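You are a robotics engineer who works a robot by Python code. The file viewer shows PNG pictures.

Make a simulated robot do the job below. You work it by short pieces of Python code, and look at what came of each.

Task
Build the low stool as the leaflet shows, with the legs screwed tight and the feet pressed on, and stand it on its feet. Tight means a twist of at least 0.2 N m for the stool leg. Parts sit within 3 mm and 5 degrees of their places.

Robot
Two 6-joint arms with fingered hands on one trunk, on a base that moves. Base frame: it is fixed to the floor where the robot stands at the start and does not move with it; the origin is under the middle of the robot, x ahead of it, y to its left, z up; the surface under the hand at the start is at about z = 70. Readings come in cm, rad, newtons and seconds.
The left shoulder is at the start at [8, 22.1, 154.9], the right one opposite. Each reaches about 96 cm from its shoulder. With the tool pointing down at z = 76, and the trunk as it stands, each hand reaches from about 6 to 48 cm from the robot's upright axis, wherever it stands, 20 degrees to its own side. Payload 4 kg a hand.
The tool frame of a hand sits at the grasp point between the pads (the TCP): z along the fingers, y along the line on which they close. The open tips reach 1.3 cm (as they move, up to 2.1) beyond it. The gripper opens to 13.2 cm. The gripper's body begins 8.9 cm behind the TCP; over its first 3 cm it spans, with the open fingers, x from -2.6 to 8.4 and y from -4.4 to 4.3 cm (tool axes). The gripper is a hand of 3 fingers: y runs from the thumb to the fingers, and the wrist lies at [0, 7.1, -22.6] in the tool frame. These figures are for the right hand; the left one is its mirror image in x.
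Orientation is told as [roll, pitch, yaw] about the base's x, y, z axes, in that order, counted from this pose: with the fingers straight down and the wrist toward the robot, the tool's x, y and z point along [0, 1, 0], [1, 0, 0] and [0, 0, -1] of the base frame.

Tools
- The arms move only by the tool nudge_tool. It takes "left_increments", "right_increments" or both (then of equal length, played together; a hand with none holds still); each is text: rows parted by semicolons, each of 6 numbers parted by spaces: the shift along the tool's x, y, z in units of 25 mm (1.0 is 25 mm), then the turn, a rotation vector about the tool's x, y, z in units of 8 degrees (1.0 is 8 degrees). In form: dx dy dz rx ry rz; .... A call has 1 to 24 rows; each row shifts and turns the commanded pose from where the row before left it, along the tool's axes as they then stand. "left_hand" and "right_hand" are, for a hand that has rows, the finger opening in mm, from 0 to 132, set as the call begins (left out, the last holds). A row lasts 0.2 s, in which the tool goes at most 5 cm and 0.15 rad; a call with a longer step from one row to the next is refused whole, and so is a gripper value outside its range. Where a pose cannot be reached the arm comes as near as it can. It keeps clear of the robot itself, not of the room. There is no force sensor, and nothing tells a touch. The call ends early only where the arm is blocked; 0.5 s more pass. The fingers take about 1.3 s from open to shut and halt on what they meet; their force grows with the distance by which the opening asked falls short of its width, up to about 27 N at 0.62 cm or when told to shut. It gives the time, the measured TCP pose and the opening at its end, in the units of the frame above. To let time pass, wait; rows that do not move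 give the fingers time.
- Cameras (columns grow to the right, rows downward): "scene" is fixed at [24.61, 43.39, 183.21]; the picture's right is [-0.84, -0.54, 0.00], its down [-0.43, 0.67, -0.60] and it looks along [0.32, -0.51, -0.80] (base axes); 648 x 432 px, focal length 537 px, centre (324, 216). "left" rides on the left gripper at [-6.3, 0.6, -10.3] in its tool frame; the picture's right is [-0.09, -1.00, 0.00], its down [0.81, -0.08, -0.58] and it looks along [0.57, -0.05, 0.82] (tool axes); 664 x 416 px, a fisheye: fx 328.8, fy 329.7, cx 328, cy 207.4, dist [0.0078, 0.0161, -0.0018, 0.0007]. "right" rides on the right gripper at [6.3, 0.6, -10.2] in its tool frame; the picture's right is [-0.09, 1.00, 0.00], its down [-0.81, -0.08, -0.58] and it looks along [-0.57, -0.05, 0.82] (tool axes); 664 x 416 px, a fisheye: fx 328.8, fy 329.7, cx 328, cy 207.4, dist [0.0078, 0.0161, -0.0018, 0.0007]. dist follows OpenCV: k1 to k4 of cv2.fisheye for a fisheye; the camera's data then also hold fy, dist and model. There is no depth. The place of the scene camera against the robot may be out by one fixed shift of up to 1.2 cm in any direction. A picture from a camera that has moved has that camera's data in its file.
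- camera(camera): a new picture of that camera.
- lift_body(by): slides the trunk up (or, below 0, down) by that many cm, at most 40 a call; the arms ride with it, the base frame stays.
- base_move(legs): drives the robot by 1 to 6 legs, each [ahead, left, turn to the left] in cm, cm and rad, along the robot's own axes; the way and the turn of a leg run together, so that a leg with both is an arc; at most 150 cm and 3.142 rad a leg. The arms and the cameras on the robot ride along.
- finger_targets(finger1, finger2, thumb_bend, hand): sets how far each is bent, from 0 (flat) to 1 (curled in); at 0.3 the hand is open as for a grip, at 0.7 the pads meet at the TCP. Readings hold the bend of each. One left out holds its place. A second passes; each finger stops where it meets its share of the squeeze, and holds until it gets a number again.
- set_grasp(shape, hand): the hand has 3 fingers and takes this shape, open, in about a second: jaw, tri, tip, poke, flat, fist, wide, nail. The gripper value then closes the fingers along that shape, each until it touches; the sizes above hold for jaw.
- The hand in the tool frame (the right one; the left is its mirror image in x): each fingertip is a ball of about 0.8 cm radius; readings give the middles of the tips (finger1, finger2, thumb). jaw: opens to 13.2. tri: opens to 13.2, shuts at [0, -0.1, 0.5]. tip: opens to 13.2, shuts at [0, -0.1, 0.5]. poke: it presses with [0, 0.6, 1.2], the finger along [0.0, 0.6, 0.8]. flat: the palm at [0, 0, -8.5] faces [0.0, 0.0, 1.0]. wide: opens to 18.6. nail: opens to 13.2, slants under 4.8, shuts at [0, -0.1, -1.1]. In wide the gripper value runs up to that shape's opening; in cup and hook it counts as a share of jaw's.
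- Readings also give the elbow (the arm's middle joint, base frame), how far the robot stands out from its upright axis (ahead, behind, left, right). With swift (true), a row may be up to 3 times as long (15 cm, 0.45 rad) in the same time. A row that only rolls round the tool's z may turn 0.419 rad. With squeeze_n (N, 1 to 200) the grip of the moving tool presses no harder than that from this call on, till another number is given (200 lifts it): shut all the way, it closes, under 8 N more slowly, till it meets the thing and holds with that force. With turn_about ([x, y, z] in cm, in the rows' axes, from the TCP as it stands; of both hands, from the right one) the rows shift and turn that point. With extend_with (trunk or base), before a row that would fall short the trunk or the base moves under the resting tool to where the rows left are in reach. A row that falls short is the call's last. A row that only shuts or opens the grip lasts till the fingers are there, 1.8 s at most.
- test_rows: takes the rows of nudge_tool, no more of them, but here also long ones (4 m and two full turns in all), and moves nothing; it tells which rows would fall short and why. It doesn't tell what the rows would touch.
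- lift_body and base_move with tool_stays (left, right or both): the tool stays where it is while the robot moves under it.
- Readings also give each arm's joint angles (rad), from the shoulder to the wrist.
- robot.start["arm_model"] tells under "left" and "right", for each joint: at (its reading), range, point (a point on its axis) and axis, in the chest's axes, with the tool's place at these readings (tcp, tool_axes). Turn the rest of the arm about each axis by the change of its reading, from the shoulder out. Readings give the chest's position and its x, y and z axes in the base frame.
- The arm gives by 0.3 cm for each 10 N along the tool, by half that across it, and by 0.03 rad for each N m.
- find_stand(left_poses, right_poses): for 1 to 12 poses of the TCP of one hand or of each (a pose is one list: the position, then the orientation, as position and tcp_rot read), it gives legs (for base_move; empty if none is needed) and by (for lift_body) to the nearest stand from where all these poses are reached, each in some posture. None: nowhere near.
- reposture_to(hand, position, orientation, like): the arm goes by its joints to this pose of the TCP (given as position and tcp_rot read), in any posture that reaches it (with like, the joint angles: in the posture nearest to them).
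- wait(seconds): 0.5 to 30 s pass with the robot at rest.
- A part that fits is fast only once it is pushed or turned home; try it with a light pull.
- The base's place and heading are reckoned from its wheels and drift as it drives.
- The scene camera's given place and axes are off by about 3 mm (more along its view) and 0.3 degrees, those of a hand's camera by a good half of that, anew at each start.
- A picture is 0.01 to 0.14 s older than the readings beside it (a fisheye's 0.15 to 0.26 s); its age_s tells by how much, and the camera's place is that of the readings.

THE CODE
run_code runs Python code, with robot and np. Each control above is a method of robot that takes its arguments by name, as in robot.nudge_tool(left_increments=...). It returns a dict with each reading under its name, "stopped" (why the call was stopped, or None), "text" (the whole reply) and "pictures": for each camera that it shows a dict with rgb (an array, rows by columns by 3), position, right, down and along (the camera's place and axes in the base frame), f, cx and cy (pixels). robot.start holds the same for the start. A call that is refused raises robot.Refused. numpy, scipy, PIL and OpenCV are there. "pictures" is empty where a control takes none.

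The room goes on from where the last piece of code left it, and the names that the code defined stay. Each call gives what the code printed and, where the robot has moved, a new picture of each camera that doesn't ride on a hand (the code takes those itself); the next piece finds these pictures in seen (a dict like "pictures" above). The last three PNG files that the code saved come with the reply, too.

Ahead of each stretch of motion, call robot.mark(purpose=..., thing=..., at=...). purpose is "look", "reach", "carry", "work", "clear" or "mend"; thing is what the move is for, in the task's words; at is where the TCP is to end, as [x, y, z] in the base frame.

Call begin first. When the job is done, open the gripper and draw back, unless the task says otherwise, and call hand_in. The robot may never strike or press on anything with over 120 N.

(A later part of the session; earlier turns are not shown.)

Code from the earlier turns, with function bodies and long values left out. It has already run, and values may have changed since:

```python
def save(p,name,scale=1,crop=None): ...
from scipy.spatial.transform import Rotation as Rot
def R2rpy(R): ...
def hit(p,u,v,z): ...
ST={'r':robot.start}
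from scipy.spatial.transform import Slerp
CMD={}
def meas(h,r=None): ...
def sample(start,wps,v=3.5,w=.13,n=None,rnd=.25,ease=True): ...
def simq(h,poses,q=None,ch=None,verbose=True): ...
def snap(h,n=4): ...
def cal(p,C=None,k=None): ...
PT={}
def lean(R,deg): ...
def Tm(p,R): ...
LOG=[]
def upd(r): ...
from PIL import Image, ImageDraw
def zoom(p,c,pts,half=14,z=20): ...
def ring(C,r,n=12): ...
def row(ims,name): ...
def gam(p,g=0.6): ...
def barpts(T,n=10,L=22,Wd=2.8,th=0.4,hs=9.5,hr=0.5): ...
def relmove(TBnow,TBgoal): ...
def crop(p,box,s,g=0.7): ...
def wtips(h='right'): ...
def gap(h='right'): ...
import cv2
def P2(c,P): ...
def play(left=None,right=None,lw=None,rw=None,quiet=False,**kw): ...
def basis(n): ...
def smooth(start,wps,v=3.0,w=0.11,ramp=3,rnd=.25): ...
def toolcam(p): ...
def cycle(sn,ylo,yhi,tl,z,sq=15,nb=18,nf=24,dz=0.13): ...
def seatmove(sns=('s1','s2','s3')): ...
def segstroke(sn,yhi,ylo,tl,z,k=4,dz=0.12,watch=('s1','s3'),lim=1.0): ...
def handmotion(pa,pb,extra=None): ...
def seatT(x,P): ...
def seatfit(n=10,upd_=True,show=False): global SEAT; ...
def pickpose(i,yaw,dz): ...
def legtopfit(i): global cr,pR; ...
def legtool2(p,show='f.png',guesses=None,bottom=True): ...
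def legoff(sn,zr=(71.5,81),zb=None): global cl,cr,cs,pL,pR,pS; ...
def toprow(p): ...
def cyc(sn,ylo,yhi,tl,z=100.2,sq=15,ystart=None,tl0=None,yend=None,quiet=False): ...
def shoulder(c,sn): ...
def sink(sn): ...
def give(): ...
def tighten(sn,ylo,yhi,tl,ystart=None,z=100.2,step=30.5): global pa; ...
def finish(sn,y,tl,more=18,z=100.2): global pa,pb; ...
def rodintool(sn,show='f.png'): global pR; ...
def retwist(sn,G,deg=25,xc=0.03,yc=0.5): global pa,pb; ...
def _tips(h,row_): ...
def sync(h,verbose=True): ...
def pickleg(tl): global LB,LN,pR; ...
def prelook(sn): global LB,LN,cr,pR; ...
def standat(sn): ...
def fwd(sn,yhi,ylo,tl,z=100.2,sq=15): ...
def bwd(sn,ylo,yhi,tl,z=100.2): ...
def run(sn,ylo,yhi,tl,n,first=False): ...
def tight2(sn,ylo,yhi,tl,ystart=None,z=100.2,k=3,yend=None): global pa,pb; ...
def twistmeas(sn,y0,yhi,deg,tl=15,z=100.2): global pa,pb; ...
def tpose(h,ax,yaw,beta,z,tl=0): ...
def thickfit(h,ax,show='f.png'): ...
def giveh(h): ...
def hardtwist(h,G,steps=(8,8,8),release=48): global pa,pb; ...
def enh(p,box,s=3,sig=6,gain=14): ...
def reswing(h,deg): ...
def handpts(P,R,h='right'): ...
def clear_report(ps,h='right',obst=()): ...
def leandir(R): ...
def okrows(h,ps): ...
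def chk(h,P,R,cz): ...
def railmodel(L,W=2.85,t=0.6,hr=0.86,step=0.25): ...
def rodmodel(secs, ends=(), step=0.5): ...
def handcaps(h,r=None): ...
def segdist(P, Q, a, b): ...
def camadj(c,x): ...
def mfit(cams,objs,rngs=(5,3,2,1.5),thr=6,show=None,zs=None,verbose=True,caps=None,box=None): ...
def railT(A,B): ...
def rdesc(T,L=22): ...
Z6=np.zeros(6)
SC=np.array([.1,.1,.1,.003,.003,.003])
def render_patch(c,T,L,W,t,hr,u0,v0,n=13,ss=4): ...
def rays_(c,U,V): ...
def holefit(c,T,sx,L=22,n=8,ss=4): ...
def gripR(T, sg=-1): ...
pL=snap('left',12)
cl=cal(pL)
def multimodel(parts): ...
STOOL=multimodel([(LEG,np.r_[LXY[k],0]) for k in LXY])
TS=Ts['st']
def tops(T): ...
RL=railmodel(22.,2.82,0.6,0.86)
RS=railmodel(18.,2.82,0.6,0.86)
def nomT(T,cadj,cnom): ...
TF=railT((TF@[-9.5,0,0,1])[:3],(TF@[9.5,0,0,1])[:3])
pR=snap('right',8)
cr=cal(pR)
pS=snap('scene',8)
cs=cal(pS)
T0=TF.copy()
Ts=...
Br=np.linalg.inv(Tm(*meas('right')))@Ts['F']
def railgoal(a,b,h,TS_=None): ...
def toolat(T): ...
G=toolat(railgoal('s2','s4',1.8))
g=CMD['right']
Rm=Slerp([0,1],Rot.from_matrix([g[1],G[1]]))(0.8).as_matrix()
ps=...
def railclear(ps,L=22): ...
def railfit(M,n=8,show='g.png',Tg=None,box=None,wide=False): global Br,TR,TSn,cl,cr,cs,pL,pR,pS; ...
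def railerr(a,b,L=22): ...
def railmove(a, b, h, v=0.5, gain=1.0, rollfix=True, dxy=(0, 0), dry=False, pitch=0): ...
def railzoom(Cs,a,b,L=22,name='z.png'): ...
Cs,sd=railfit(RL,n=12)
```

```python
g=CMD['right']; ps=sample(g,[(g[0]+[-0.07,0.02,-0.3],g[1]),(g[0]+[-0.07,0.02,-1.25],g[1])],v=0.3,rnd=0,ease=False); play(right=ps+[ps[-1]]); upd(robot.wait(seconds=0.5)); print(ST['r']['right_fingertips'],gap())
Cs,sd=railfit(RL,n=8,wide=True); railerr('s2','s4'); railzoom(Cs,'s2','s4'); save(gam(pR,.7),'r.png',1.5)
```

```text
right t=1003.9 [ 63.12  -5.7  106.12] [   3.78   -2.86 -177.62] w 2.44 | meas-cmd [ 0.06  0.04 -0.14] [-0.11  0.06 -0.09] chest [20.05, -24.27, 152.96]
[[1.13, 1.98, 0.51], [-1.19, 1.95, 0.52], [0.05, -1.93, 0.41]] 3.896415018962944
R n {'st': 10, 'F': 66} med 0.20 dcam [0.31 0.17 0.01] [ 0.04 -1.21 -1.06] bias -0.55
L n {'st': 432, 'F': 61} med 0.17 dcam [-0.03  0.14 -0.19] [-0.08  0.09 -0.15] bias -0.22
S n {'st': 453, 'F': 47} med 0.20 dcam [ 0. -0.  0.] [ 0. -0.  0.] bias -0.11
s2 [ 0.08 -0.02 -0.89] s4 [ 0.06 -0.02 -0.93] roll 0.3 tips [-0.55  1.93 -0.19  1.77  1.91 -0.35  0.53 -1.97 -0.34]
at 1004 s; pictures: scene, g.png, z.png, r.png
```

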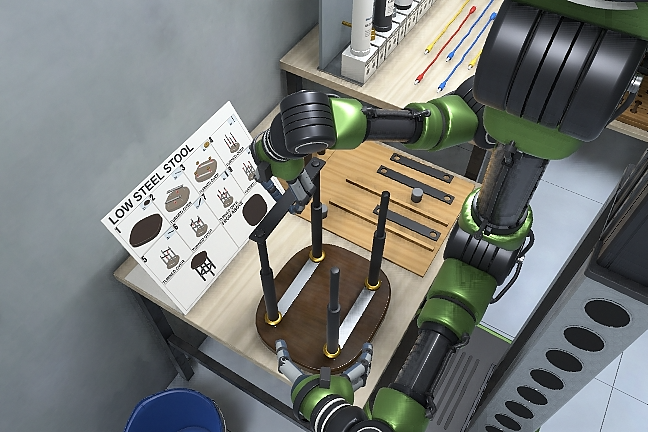

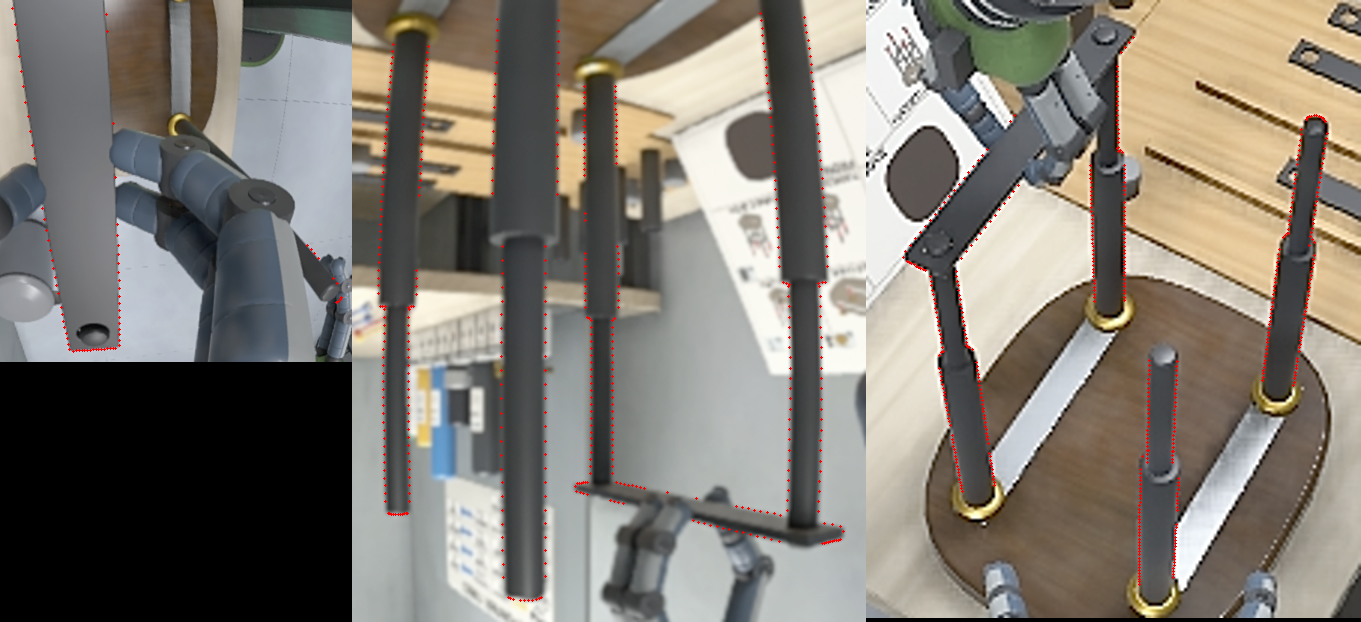

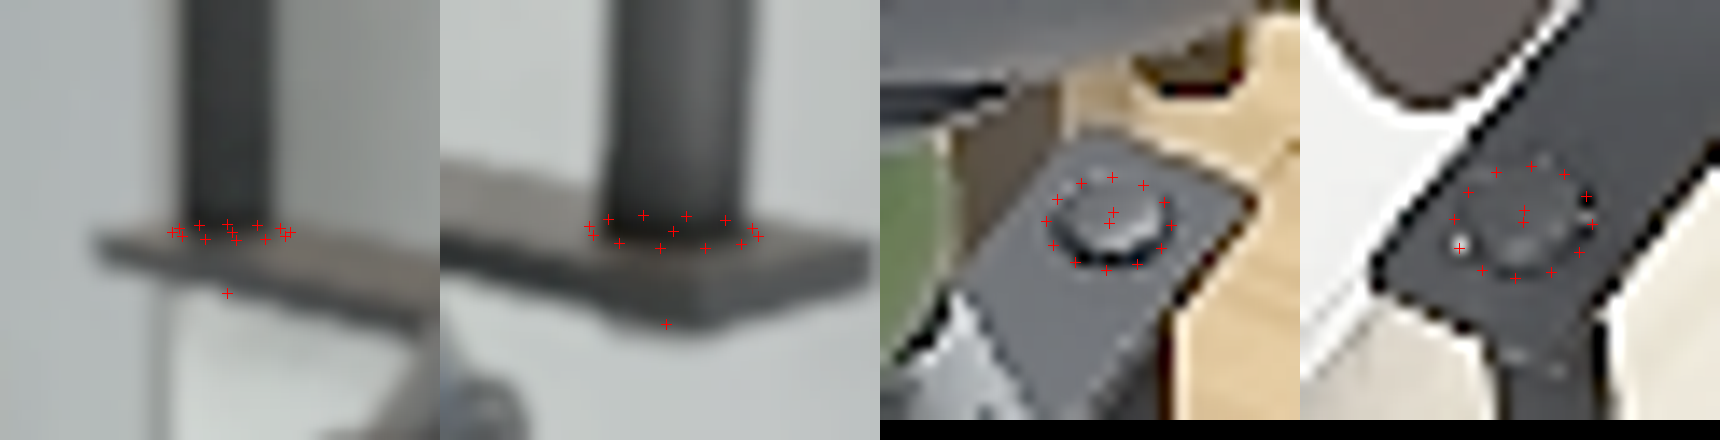

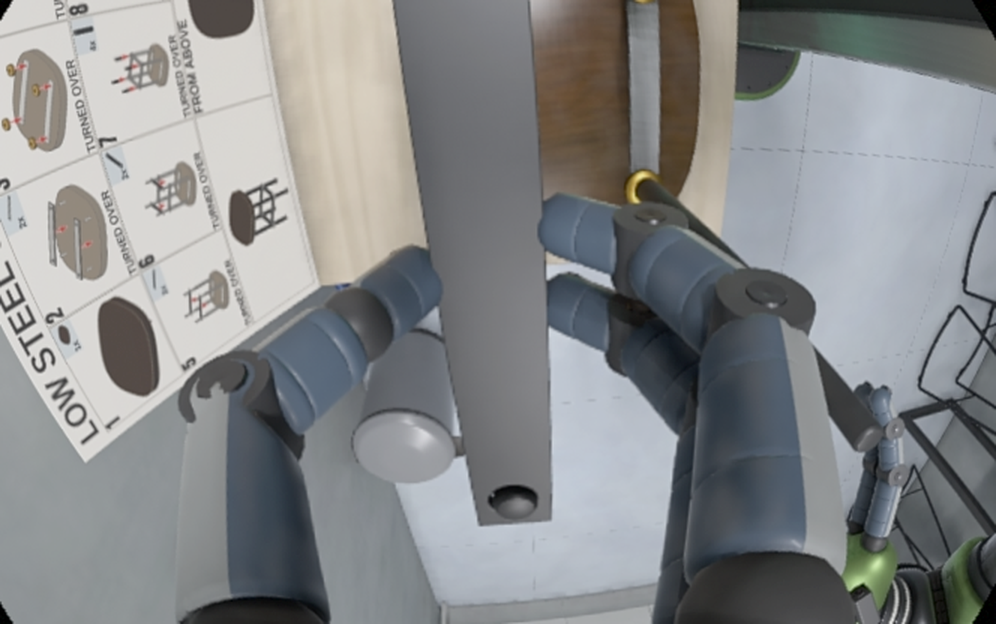

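```python
Bi=np.linalg.inv(Br)
for p in ([8.4,0.6,-8.9],[8.4,0.6,-12.5],[-2.8,0,-9],[-2.8,0,-13],[-5,2,-13]): print((Bi@np.r_[p,1])[:3])
```

```text
[-7.22  0.11  9.58]
[-7.   -0.05 13.17]
[ 3.96 -0.46  8.96]
[ 4.21 -0.64 12.95]
[ 6.4   1.36 12.9 ]
at 1004 s; pictures: none, as the robot has not moved
```

```python
g=CMD['right']; ps=smooth(g,[(g[0]+[-0.05,0,-11.85],g[1])],v=1.3,ramp=2); print(okrows('right',ps)); play(right=ps+[ps[-1]]); upd(robot.wait(seconds=0.5)); print(ST['r']['right_fingertips'],gap())
Cs,sd=railfit(RL,n=8,wide=True); railerr('s2','s4'); save(gam(pL,.7),'l.png',2)
```

```text
True
right t=1007.2 [62.9  -5.53 94.35] [   3.67   -2.81 -177.62] w 2.46 | meas-cmd [-0.11  0.21 -0.06] [ 0.    0.01 -0.1 ] chest [20.03, -24.24, 152.96]
[[1.21, 1.91, 0.43], [-1.19, 1.95, 0.52], [0.05, -1.93, 0.41]] 3.8605472410009436
R n {'st': 43, 'F': 43} med 0.17 dcam [ 0.03  0.18 -0.25] [ 0.08 -0.58 -0.2 ] bias -0.02
L n {'st': 421, 'F': 48} med 0.11 dcam [-0.02  0.15 -0.19] [-0.1   0.07 -0.15] bias -0.20
S n {'st': 392, 'F': 30} med 0.22 dcam [-0. -0.  0.] [-0. -0.  0.] bias -0.13
s2 [ -0.16  -0.   -12.93] s4 [  0.01  -0.   -12.42] roll 2.5 tips [-0.48  1.97 -0.2   1.9   2.04 -0.5   0.71 -1.86 -0.3 ]
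at 1008 s; pictures: scene, g.png, l.png
```

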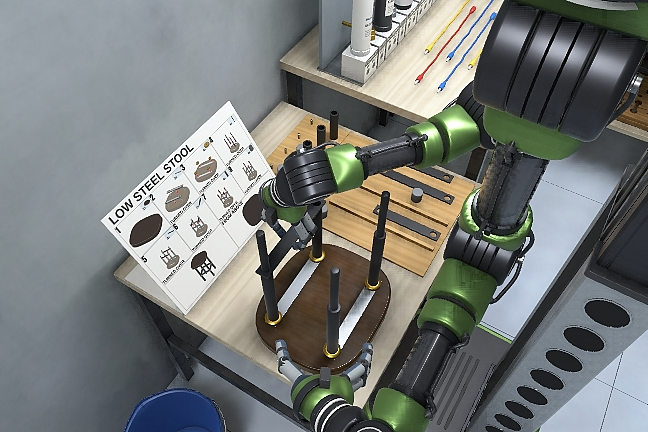

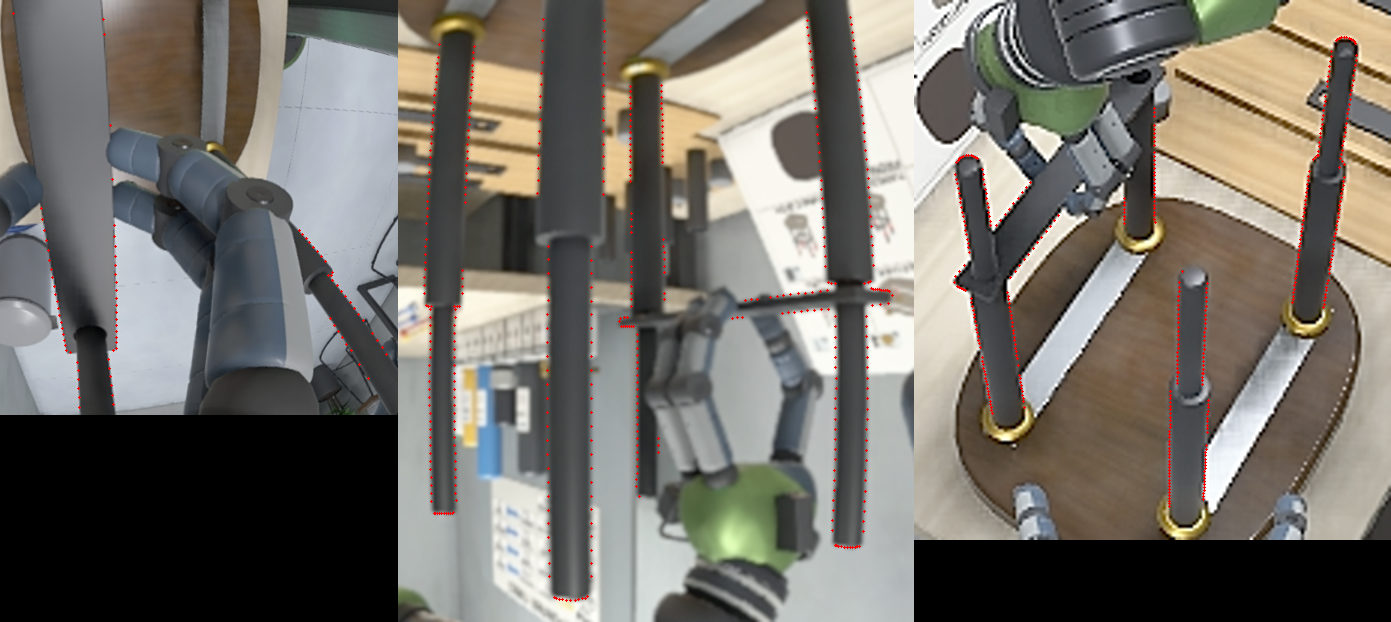

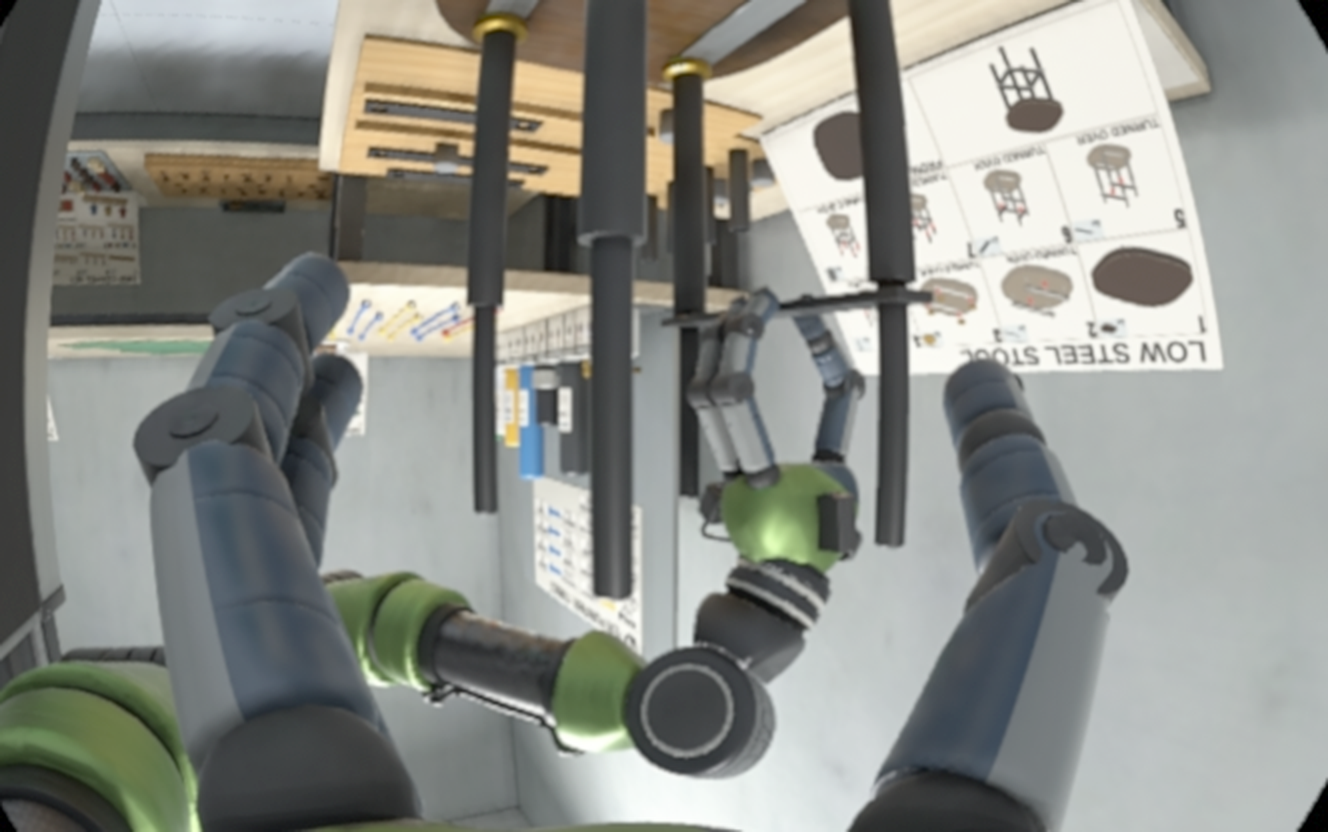

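```python
g=CMD['right']; ps=sample(g,[(g[0]+[0,0,-0.3],g[1])],v=0.3); play(right=ps+[ps[-1]],quiet=True)
robot.mark(purpose='clear',thing='long rail',at=[63,-6,109])
g=CMD['right']; play(right=[g]*2,rw=42)
TD=railT(np.array([44.98,-51.31,71.05]),[63.97,-50.9,71.05])
RD_=lean(gripR(TD),2.0); PD=TD[:3,3]+1.6*TD[:3,0]; print(np.degrees(R2rpy(RD_)))
g=CMD['right']; Rm=Slerp([0,1],Rot.from_matrix([g[1],RD_]))
ps=smooth(g,[(g[0]+[0,0,15.5],g[1]),(np.array([62,-26,109.]),Rm(.3).as_matrix()),(np.array([57,-46,88.]),Rm(.9).as_matrix()),(np.r_[PD[:2],76.0],RD_)],v=3.4,w=.12,ramp=2,rnd=.35)
simq('right',ps); clear_report(ps[5:],'right',[(k,v,106.5) for k,v in tops(TS).items()]); ok=okrows('right',ps); print(len(ps))
if ok:
    play(right=ps[:6],quiet=True)
    robot.mark(purpose='reach',thing='long rail',at=[float(PD[0]),float(PD[1]),72.0])
    play(right=ps[6:]); upd(robot.wait(seconds=0.5))
pR=snap('right',8); pL=snap('left',8); save(gam(pR,0.7),'r.png',2); save(gam(pL,0.7),'l.png',2)
```

```text
right t=1009.6 [62.83 -5.53 94.02] [   3.67   -2.92 -177.5 ] w 4.16 | meas-cmd [-0.18  0.21 -0.09] [-0.    0.12  0.02] chest [20.02, -24.29, 152.96]
[ 0.   -2.   91.24]
right 26 rows; err 0.00 margin (0.209, 'row', 11, 'joint', 4) max dq 0.12 q [-0.06 -0.15  1.32 -0.69 -1.28 -1.3 ]
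hand box [ 47.63 -57.7   74.5 ] [ 69.59  -1.45 133.41]
   s1 10.5   s2 1.7   s3 14.8   s4 11.1
26
right t=1016.9 [ 56.   -50.86  76.07] [ 0.   -1.66 91.56] w 4.19 | meas-cmd [-0.07  0.21  0.07] [-0.34 -0.01  0.32] chest [19.95, -24.47, 153.13]
at 1017 s; pictures: scene, r.png, l.png
```

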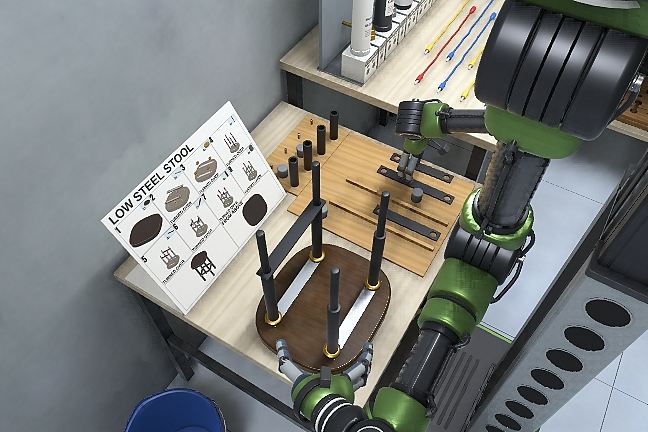

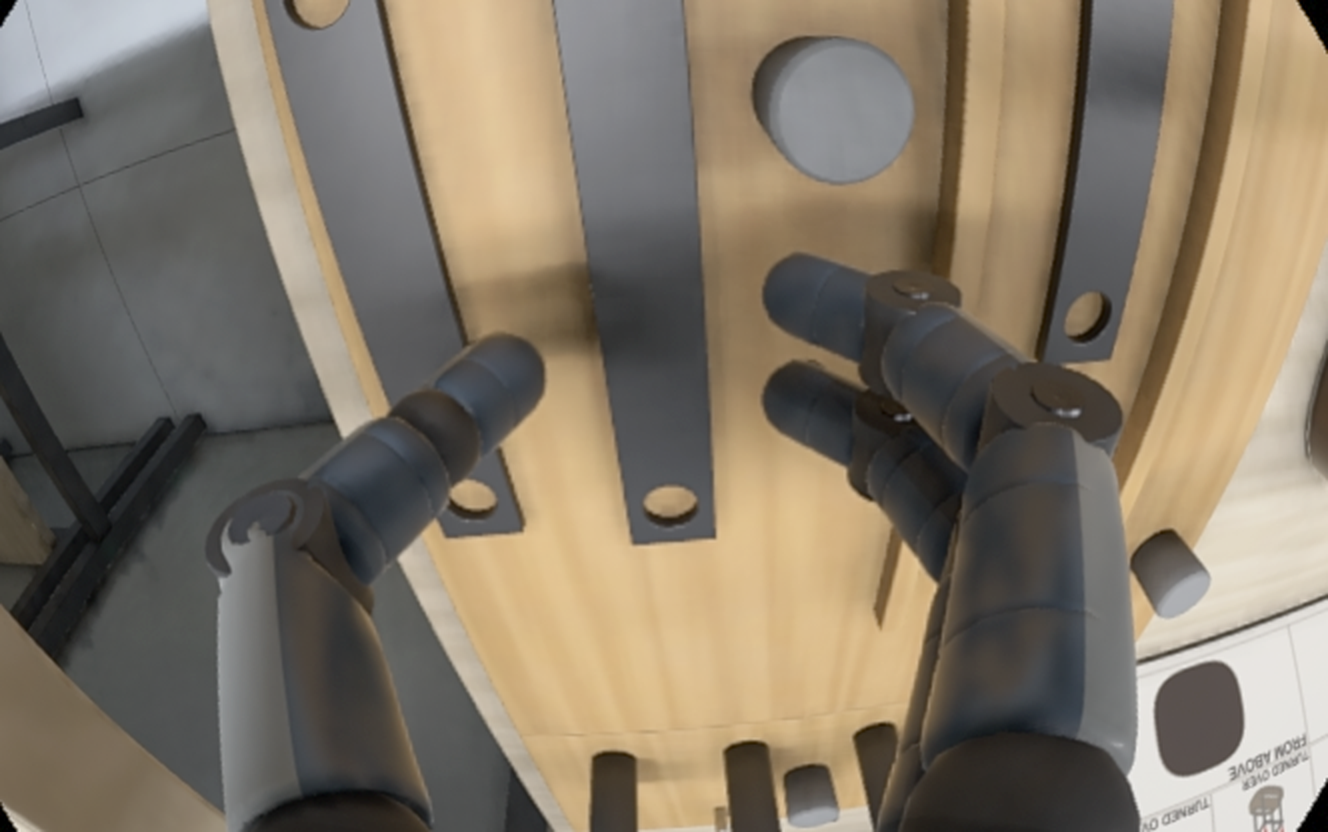

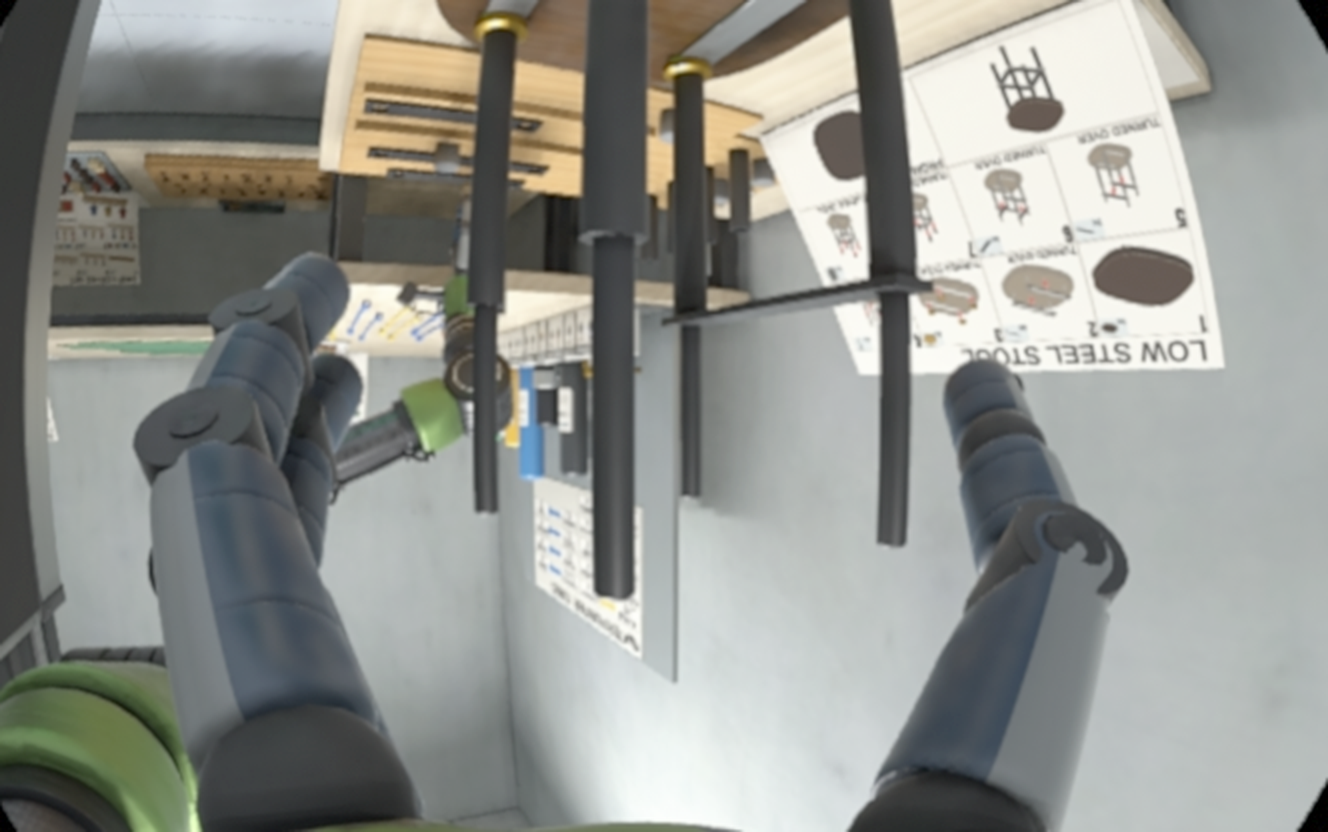

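```python
cr=cal(pR); pS=snap('scene',8); cs=cal(pS)
TE=railT(PT['E1'],PT['E2']); TC=railT(PT['C1'],PT['C2'])
Cs,Ts,sd=mfit({'R':(cr,SC*.7),'S':(cs,Z6)},{'D':(RL,TD,[.3,.3,.02,0,0,.02]),'E':(RS,TE,[.3,.3,.02,0,0,.02]),'C':(RS,TC,[.3,.3,.02,0,0,.02])},show='g.png')
for k,L in (('D',22),('E',18),('C',18)): rdesc(nomT(Ts[k],Cs['R'],cr),L)
TDn=nomT(Ts['D'],Cs['R'],cr); TEn=nomT(Ts['E'],Cs['R'],cr); TCn=nomT(Ts['C'],Cs['R'],cr)
tc=toolcam(pR)
def onx(u,v,x):
    d=rays_(tc,np.array([u]),np.array([v]))[0]; o=np.array(tc['position']); return o+d*(x-o[0])/d[0]
print('DIP',onx(454,145,2.1),'PIP',onx(527.5,199,2.25),'thumb joint',onx(131,257,1.1),'thumb ip',onx(216,217,0.3),ST['r']['right_fingertips'])
print('f1 top',hit(cr,420,55,73.8))
for i in range(79,92): print(i,LOG[i].get('right_bend'),LOG[i].get('right_fingertips'))
```

```text
R n {'D': 99, 'E': 85, 'C': 45} med 0.23 dcam [-0.09  0.08  0.29] [ 0.29 -0.06 -0.11] bias -0.43
S n {'D': 151, 'E': 126, 'C': 126} med 0.19 dcam [-0.  0.  0.] [-0.  0.  0.] bias -0.02
holes [ 44.8  -51.2   71.23] [ 63.8  -50.8   71.33] mid [ 54.3  -51.    71.28] yaw 1.20 pitch 0.30 roll 0.08
holes [ 48.07 -57.86  71.21] [ 63.05 -57.06  71.29] mid [ 55.56 -57.46  71.25] yaw 3.04 pitch 0.29 roll 0.07
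holes [ 42.87 -38.31  71.24] [ 57.86 -37.88  71.32] mid [ 50.36 -38.09  71.28] yaw 1.67 pitch 0.29 roll 0.08
DIP [ 2.1   4.12 -1.53] PIP [ 2.25  4.86 -4.77] thumb joint [ 1.1  -5.28 -4.51] thumb ip [ 0.3  -3.63 -1.78] [[1.2, 3.0, 0.66], [-1.19, 2.83, 0.5], [-0.02, -3.0, 0.32]]
f1 top [ 51.82 -46.89  73.8 ]
79 [0.76, 0.77, 0.62] [[1.27, 0.5, -1.28], [-1.2, 0.25, -1.08], [0.04, -0.41, -1.34]]
80 [0.58, 0.58, 0.0] [[1.22, 2.27, 1.53], [-1.21, 2.18, 1.59], [-0.01, 2.14, 0.25]]
81 [0.61, 0.61, 0.31] [[1.24, 1.54, 1.54], [-1.16, 1.61, 1.51], [0.03, 1.17, 0.52]]
82 [0.63, 0.62, 0.7] [[1.28, 1.17, 1.38], [-1.18, 1.33, 1.48], [-0.05, 0.05, 0.31]]
83 [0.63, 0.62, 0.63] [[1.28, 1.17, 1.38], [-1.18, 1.33, 1.48], [-0.06, -2.08, 0.41]]
84 [0.63, 0.62, 0.48] [[1.28, 1.17, 1.38], [-1.18, 1.33, 1.48], [-0.09, -4.48, 0.41]]
85 [0.63, 0.62, 0.49] [[1.18, 1.3, 1.4], [-1.24, 1.36, 1.48], [-0.06, -4.39, 0.42]]
86 [0.62, 0.62, 0.49] [[1.23, 1.28, 1.44], [-1.24, 1.36, 1.48], [0.01, -4.28, 0.42]]
87 [0.62, 0.62, 0.49] [[1.23, 1.28, 1.44], [-1.24, 1.36, 1.48], [-0.01, -4.23, 0.34]]
88 [0.62, 0.62, 0.49] [[1.23, 1.28, 1.44], [-1.24, 1.36, 1.48], [-0.01, -4.23, 0.34]]
89 [0.62, 0.62, 0.55] [[1.15, 1.41, 1.48], [-1.24, 1.36, 1.48], [0.01, -3.24, 0.43]]
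90 [0.62, 0.62, 0.59] [[1.25, 1.45, 1.41], [-1.21, 1.29, 1.47], [-0.09, -2.74, 0.45]]
91 [0.63, 0.62, 0.53] [[1.22, 1.33, 1.41], [-1.21, 1.29, 1.47], [-0.02, -3.83, 0.37]]
at 1017 s; pictures: g.png
```

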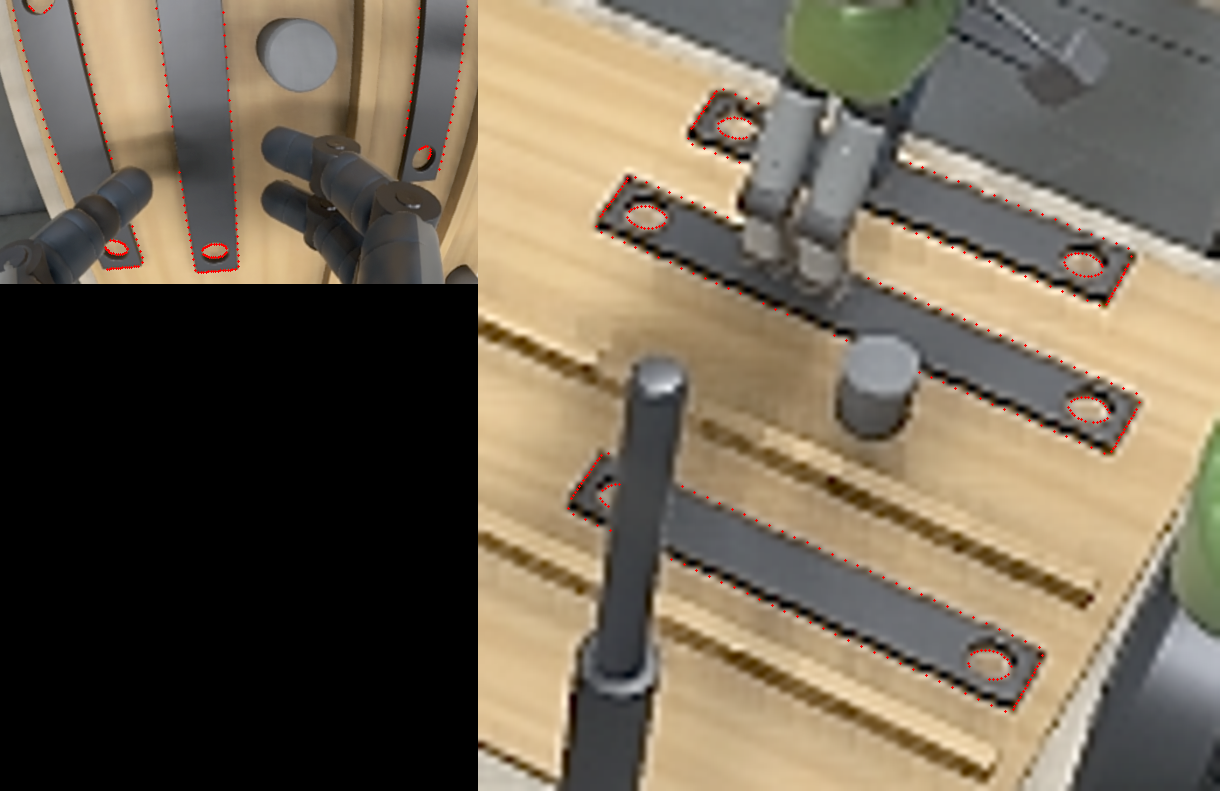

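```python
ax=TDn[:3,0]*[1,1,0]; ax/=np.linalg.norm(ax); TDf=railT(np.r_[TDn[:2,3],71.05]-9.5*ax,np.r_[TDn[:2,3],71.05]+9.5*ax)
RD_=lean(gripR(TDf),2.0); e=(meas('right')[0]-CMD['right'][0])*[1,1,0]
P0=np.r_[TDf[:2,3],71.9]+1.8*ax-0.5*e
ps=sample(CMD['right'],[(P0+[0,0,1.0],RD_),(P0,RD_)],v=1.0); play(right=ps+[ps[-1]]); print(wtips())
g=CMD['right']; play(right=[g]*2,rw=0,squeeze_n=10); print(ST['r']['right_fingertips'],gap(),wtips())
pR=snap('right',4); a=crop(pR,(200,0,460,290),3)
if 3.7<gap()<4.4:
    robot.mark(purpose='work',thing='long rail',at=[float(v) for v in P0+2.2*ax])
    ps=sample(g,[(g[0]+[0,0,0.2]+0.3*ax,g[1]),(g[0]+[0,0,0.2]+2.3*ax,g[1])],v=0.7); play(right=ps+[ps[-1]]); upd(robot.wait(seconds=0.5)); print(ST['r']['right_fingertips'],gap(),wtips())
pR=snap('right',6); row([a,crop(pR,(200,0,460,290),3)],'z.png')
```

```text
right t=1019.1 [ 56.1  -50.91  72.29] [-0.11 -1.15 91.27] w 4.22 | meas-cmd [-0.03  0.15  0.39] [-0.85 -0.13  0.07] chest [19.9, -24.31, 153.15]
[[ 54.81 -48.07  71.88]
 [ 57.23 -48.04  71.85]
 [ 56.18 -53.9   71.93]]
right t=1020.2 [ 56.18 -50.97  72.2 ] [-0.11 -1.15 91.27] w 2.92 | meas-cmd [0.05 0.09 0.3 ] [-0.85 -0.13  0.07] chest [19.84, -24.39, 153.1]
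[[1.21, 1.92, 0.52], [-1.16, 1.79, 0.65], [-0.09, -2.76, 0.4]] 4.618706528888797 [[ 54.93 -49.07  71.72]
 [ 57.3  -49.14  71.59]
 [ 56.33 -53.72  71.75]]
at 1021 s; pictures: scene, z.png
```

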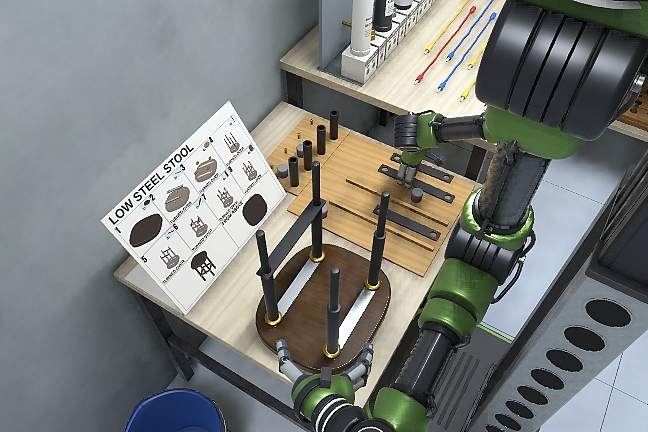

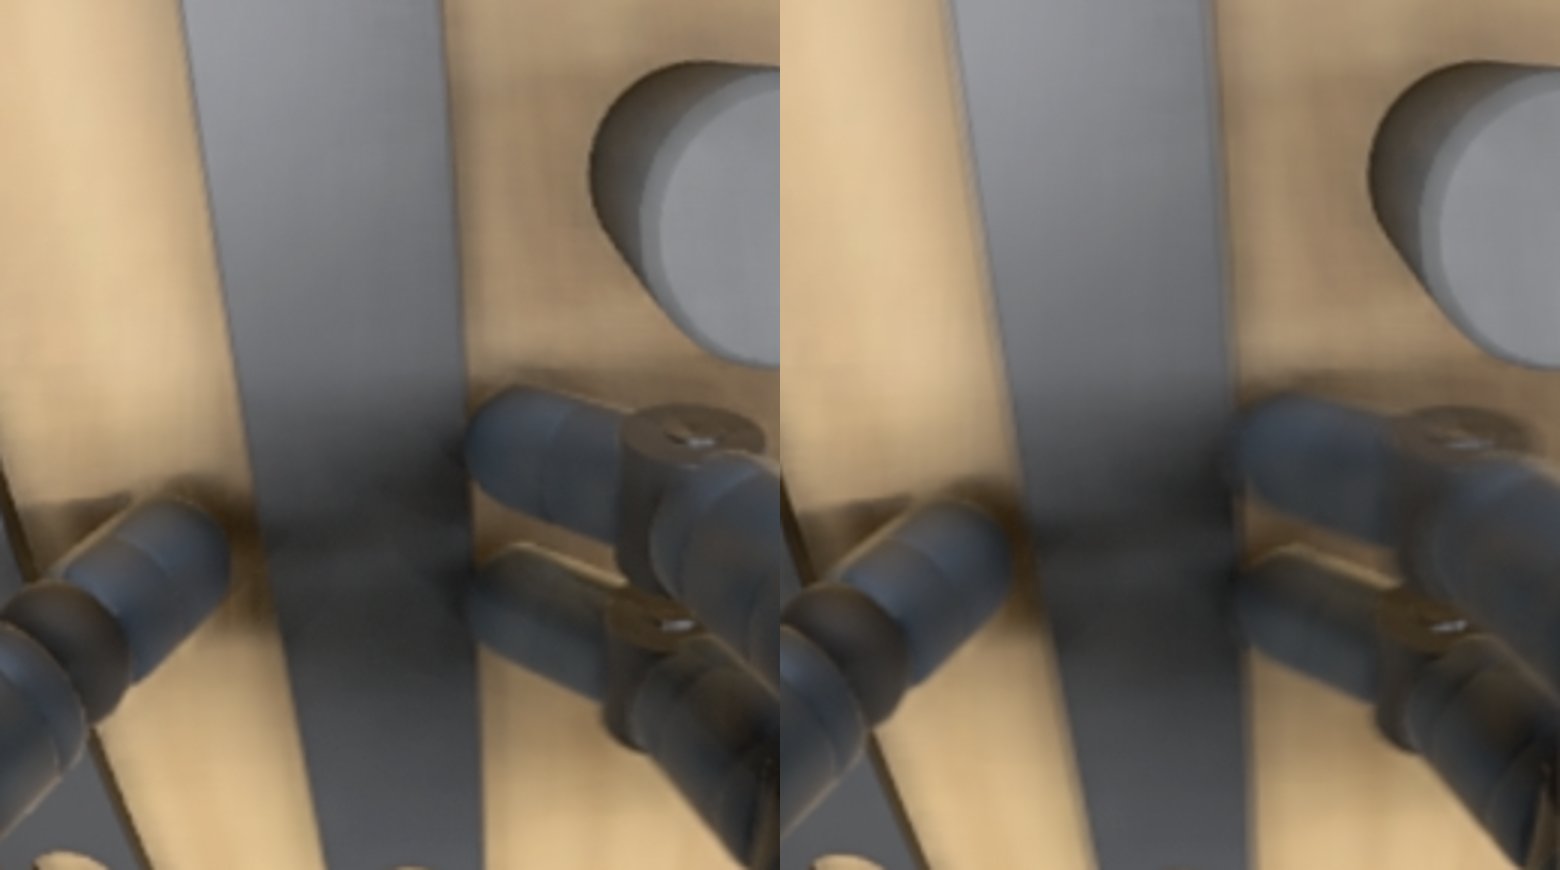

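```python
g=CMD['right']; play(right=[(g[0]+[0,0,0.12],g[1]),(g[0]+[0,0,0.22],g[1])]+[(g[0]+[0,0,0.22],g[1])]*2); print(ST['r']['right_fingertips'],gap(),wtips())
pR=snap('right',4); save(gam(pR,.7),'r.png',2)
```

```text
right t=1021.9 [ 56.2  -50.92  72.16] [-0.06 -1.72 91.44] w 2.6 | meas-cmd [0.07 0.14 0.04] [-0.28 -0.06  0.24] chest [19.89, -24.38, 152.97]
[[1.23, 1.42, 0.46], [-1.14, 1.35, 0.33], [0.0, -2.51, 0.35]] 3.895259939978332 [[ 54.93 -49.52  71.74]
 [ 57.31 -49.53  71.87]
 [ 56.26 -53.42  71.73]]
at 1022 s; pictures: scene, r.png
```

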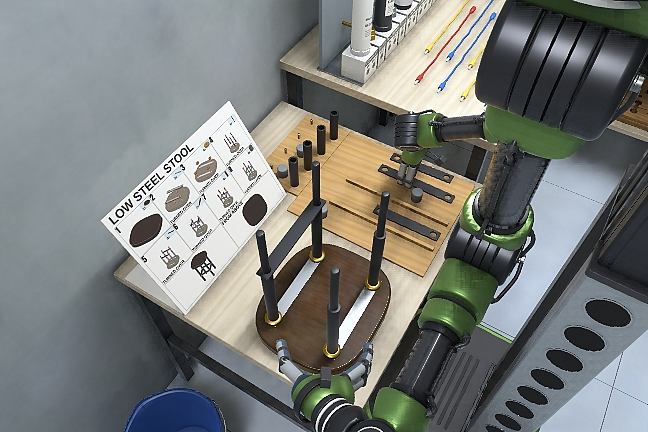

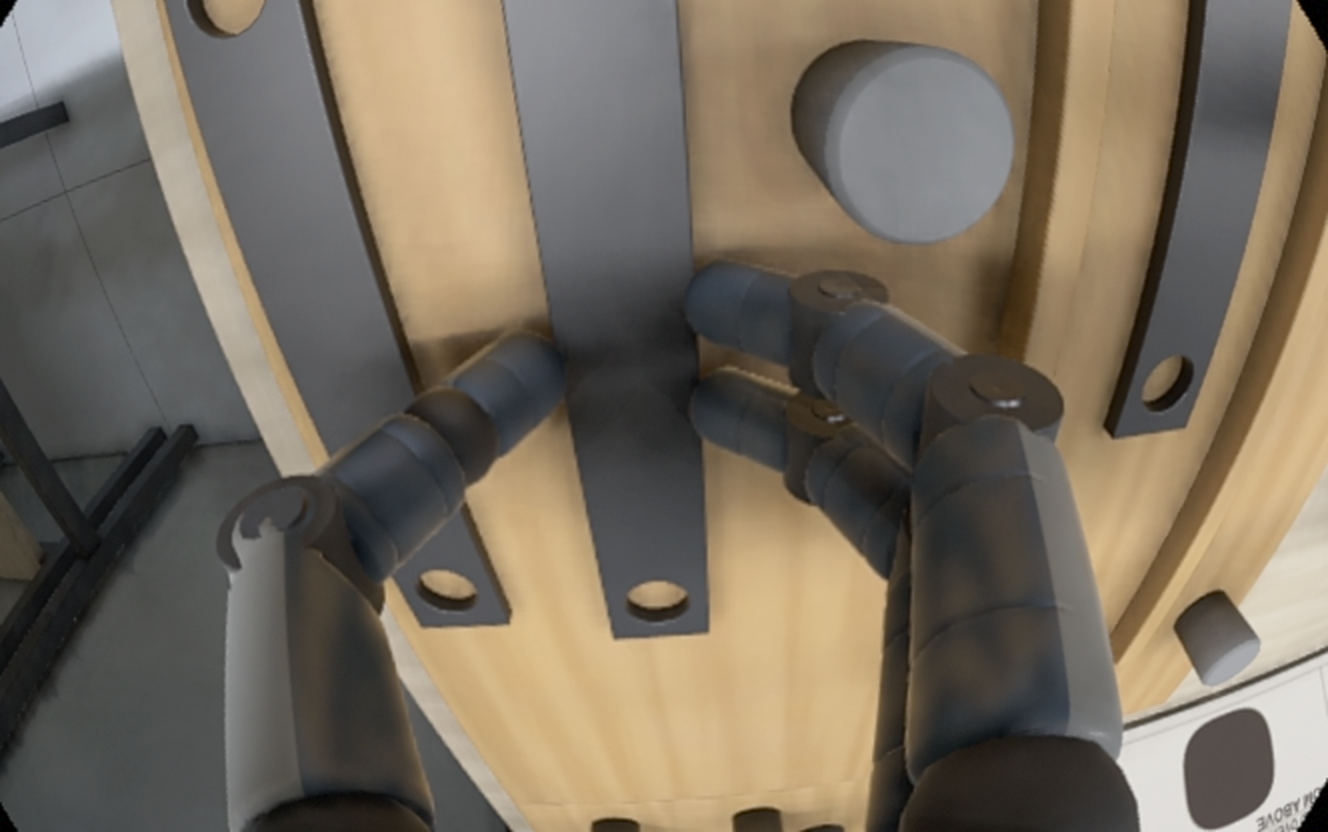

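```python
g=CMD['right']; robot.mark(purpose='work',thing='long rail',at=[float(v) for v in g[0]+2.3*ax])
ps=sample(g,[(g[0]+[0,0,0.1]+2.4*ax,g[1])],v=0.7); play(right=ps+[ps[-1]]); upd(robot.wait(seconds=0.5)); print(ST['r']['right_fingertips'],gap(),wtips())
def railR(M,T0,sig=(.6,.6,.15,.01,.01,.04),show='g.png',rngs=(12,8,5,3,2,1.5),n=6):
    global pR,cr
    pR=snap('right',n); cr=cal(pR)
    Cs,Ts,sd=mfit({'R':(cr,Z6)},{'F':(M,T0,list(sig))},show=show,rngs=rngs); T=Ts['F']
    print('tips in rail',(np.linalg.inv(T)@np.c_[wtips(),np.ones(3)].T).T[:,:3].ravel()); return T
T0=TDn.copy(); T0[:3,3]+=2.3*ax+[0,-0.45,0]
TDn=railR(RL,T0); rdesc(TDn)
```

```text
right t=1023.5 [ 58.3  -50.87  72.31] [ 0.23 -1.89 91.39] w 2.57 | meas-cmd [-0.22  0.14  0.09] [-0.11  0.23  0.19] chest [19.87, -24.36, 152.97]
[[1.2, 1.43, 0.37], [-1.21, 1.4, 0.5], [-0.04, -2.34, 0.27]] 3.758623418221091 [[ 57.08 -49.47  72.01]
 [ 59.49 -49.44  71.87]
 [ 58.42 -53.21  71.98]]
R n {'F': 84} med 0.24 dcam [-0.  0. -0.] [ 0. -0. -0.] bias -0.45
tips in rail [ 0.92  1.9   0.98  3.33  1.9   0.81  2.21 -1.86  0.95]
holes [ 46.7  -51.49  70.92] [ 65.69 -51.25  71.12] mid [ 56.2  -51.37  71.02] yaw 0.71 pitch 0.61 roll 0.17
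at 1024 s; pictures: scene, g.png
```

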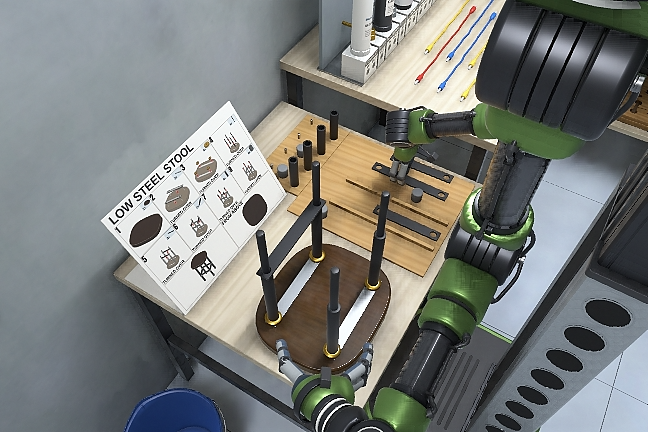

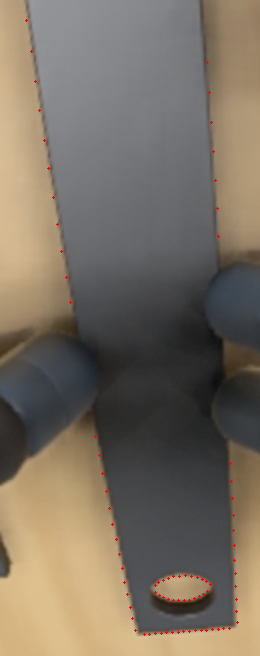

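```python
pR=snap('right',16); tc=toolcam(pR); tips=np.array(ST['r']['right_fingertips']); pts=[]
for t in tips:
    d=t-np.array(tc['position']); d/=np.linalg.norm(d); a=np.cross(d,[0,1,0]); a/=np.linalg.norm(a); b=np.cross(d,a)
    pts+=[t]+[t+0.8*(np.cos(k)*a+np.sin(k)*b) for k in np.linspace(0,2*np.pi,20,endpoint=False)]
box=(215,115,445,255); z=7; im=np.array(crop(pR,box,z,0.5))
for u in P2(tc,np.array(pts)): cv2.circle(im,(int((u[0]-box[0]+.5)*z),int((u[1]-box[1]+.5)*z)),2,(255,0,0),-1)
Image.fromarray(im).save('z.png')
```

```text
at 1024 s; pictures: z.png
```

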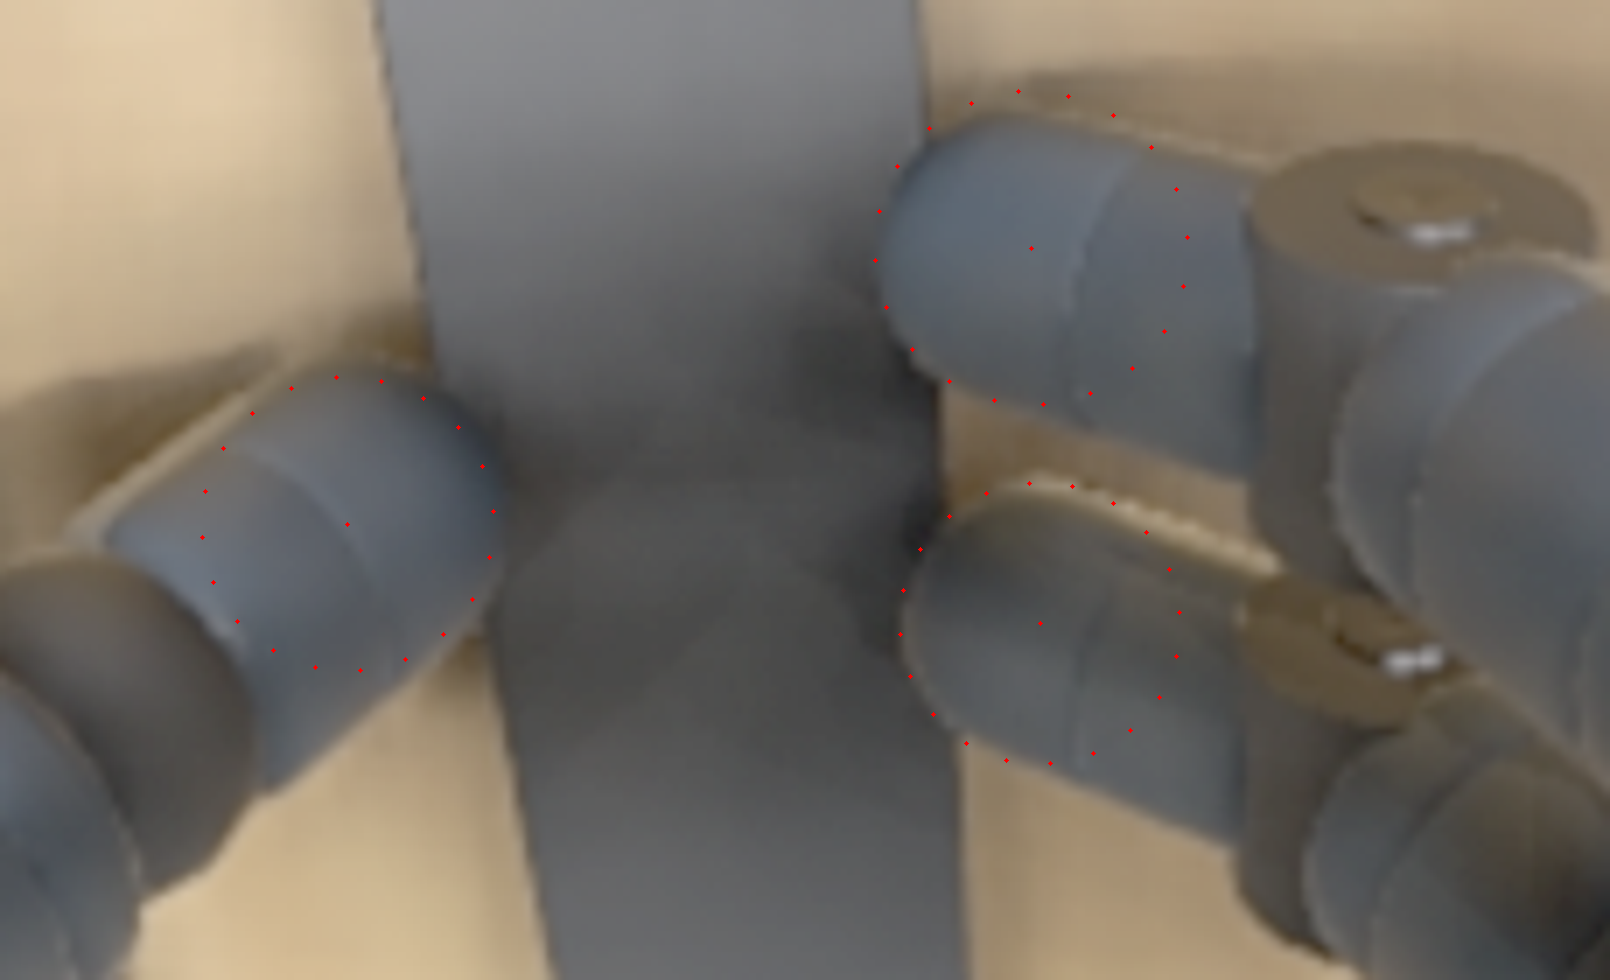

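```python
ax=TDn[:3,0]*[1,1,0]; ax/=np.linalg.norm(ax); TDf=railT(np.r_[TDn[:2,3],71.05]-9.5*ax,np.r_[TDn[:2,3],71.05]+9.5*ax)
RD_=lean(gripR(TDf),2.5); e=(meas('right')[0]-CMD['right'][0])*[1,1,0]
PD=np.r_[TDf[:2,3],74.0]+0.15*ax-0.5*e
robot.mark(purpose='reach',thing='long rail',at=[float(PD[0]),float(PD[1]),70.4])
g=CMD['right']; ps=[g]+sample(g,[(g[0]+[0,0,1.2],g[1]),(PD,RD_)],v=1.0); play(right=ps,rw=45)
upd(robot.set_grasp(shape='nail',hand='right'))
g=CMD['right']; ps=[g]*3+sample(g,[(np.r_[PD[:2],71.6],RD_)],v=0.7); play(right=ps+[ps[-1]],rw=39,squeeze_n=5); upd(robot.wait(seconds=0.5))
print(ST['r']['right_fingertips'],wtips())
TDn=railR(RL,TDf); rdesc(TDn); save(gam(pR,.6),'r.png',2)
```

```text
right t=1026.5 [ 56.5  -51.28  73.88] [-0.11 -2.52 90.81] w 4.43 | meas-cmd [ 0.05  0.15 -0.12] [ 0.02 -0.11  0.09] chest [19.92, -24.42, 152.97]
right t=1031.0 [ 56.56 -51.26  71.59] [ 0.06 -2.58 90.76] w 3.9 | meas-cmd [ 0.11  0.17 -0.01] [0.08 0.06 0.04] chest [20.02, -24.45, 153.0]
[[1.27, 2.81, -1.1], [-1.18, 2.63, -1.12], [0.0, -2.84, -1.23]] [[ 55.25 -48.5   72.79]
 [ 57.71 -48.65  72.8 ]
 [ 56.6  -54.13  72.66]]
R n {'F': 94} med 0.21 dcam [ 0. -0.  0.] [ 0. -0. -0.] bias -0.49
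tips in rail [-0.8   2.89  1.69  1.65  2.71  1.69  0.48 -2.76  1.58]
holes [ 46.6  -51.48  71.04] [ 65.6  -51.26  71.14] mid [ 56.1  -51.37  71.09] yaw 0.69 pitch 0.30 roll 0.17
at 1032 s; pictures: scene, g.png, r.png
```

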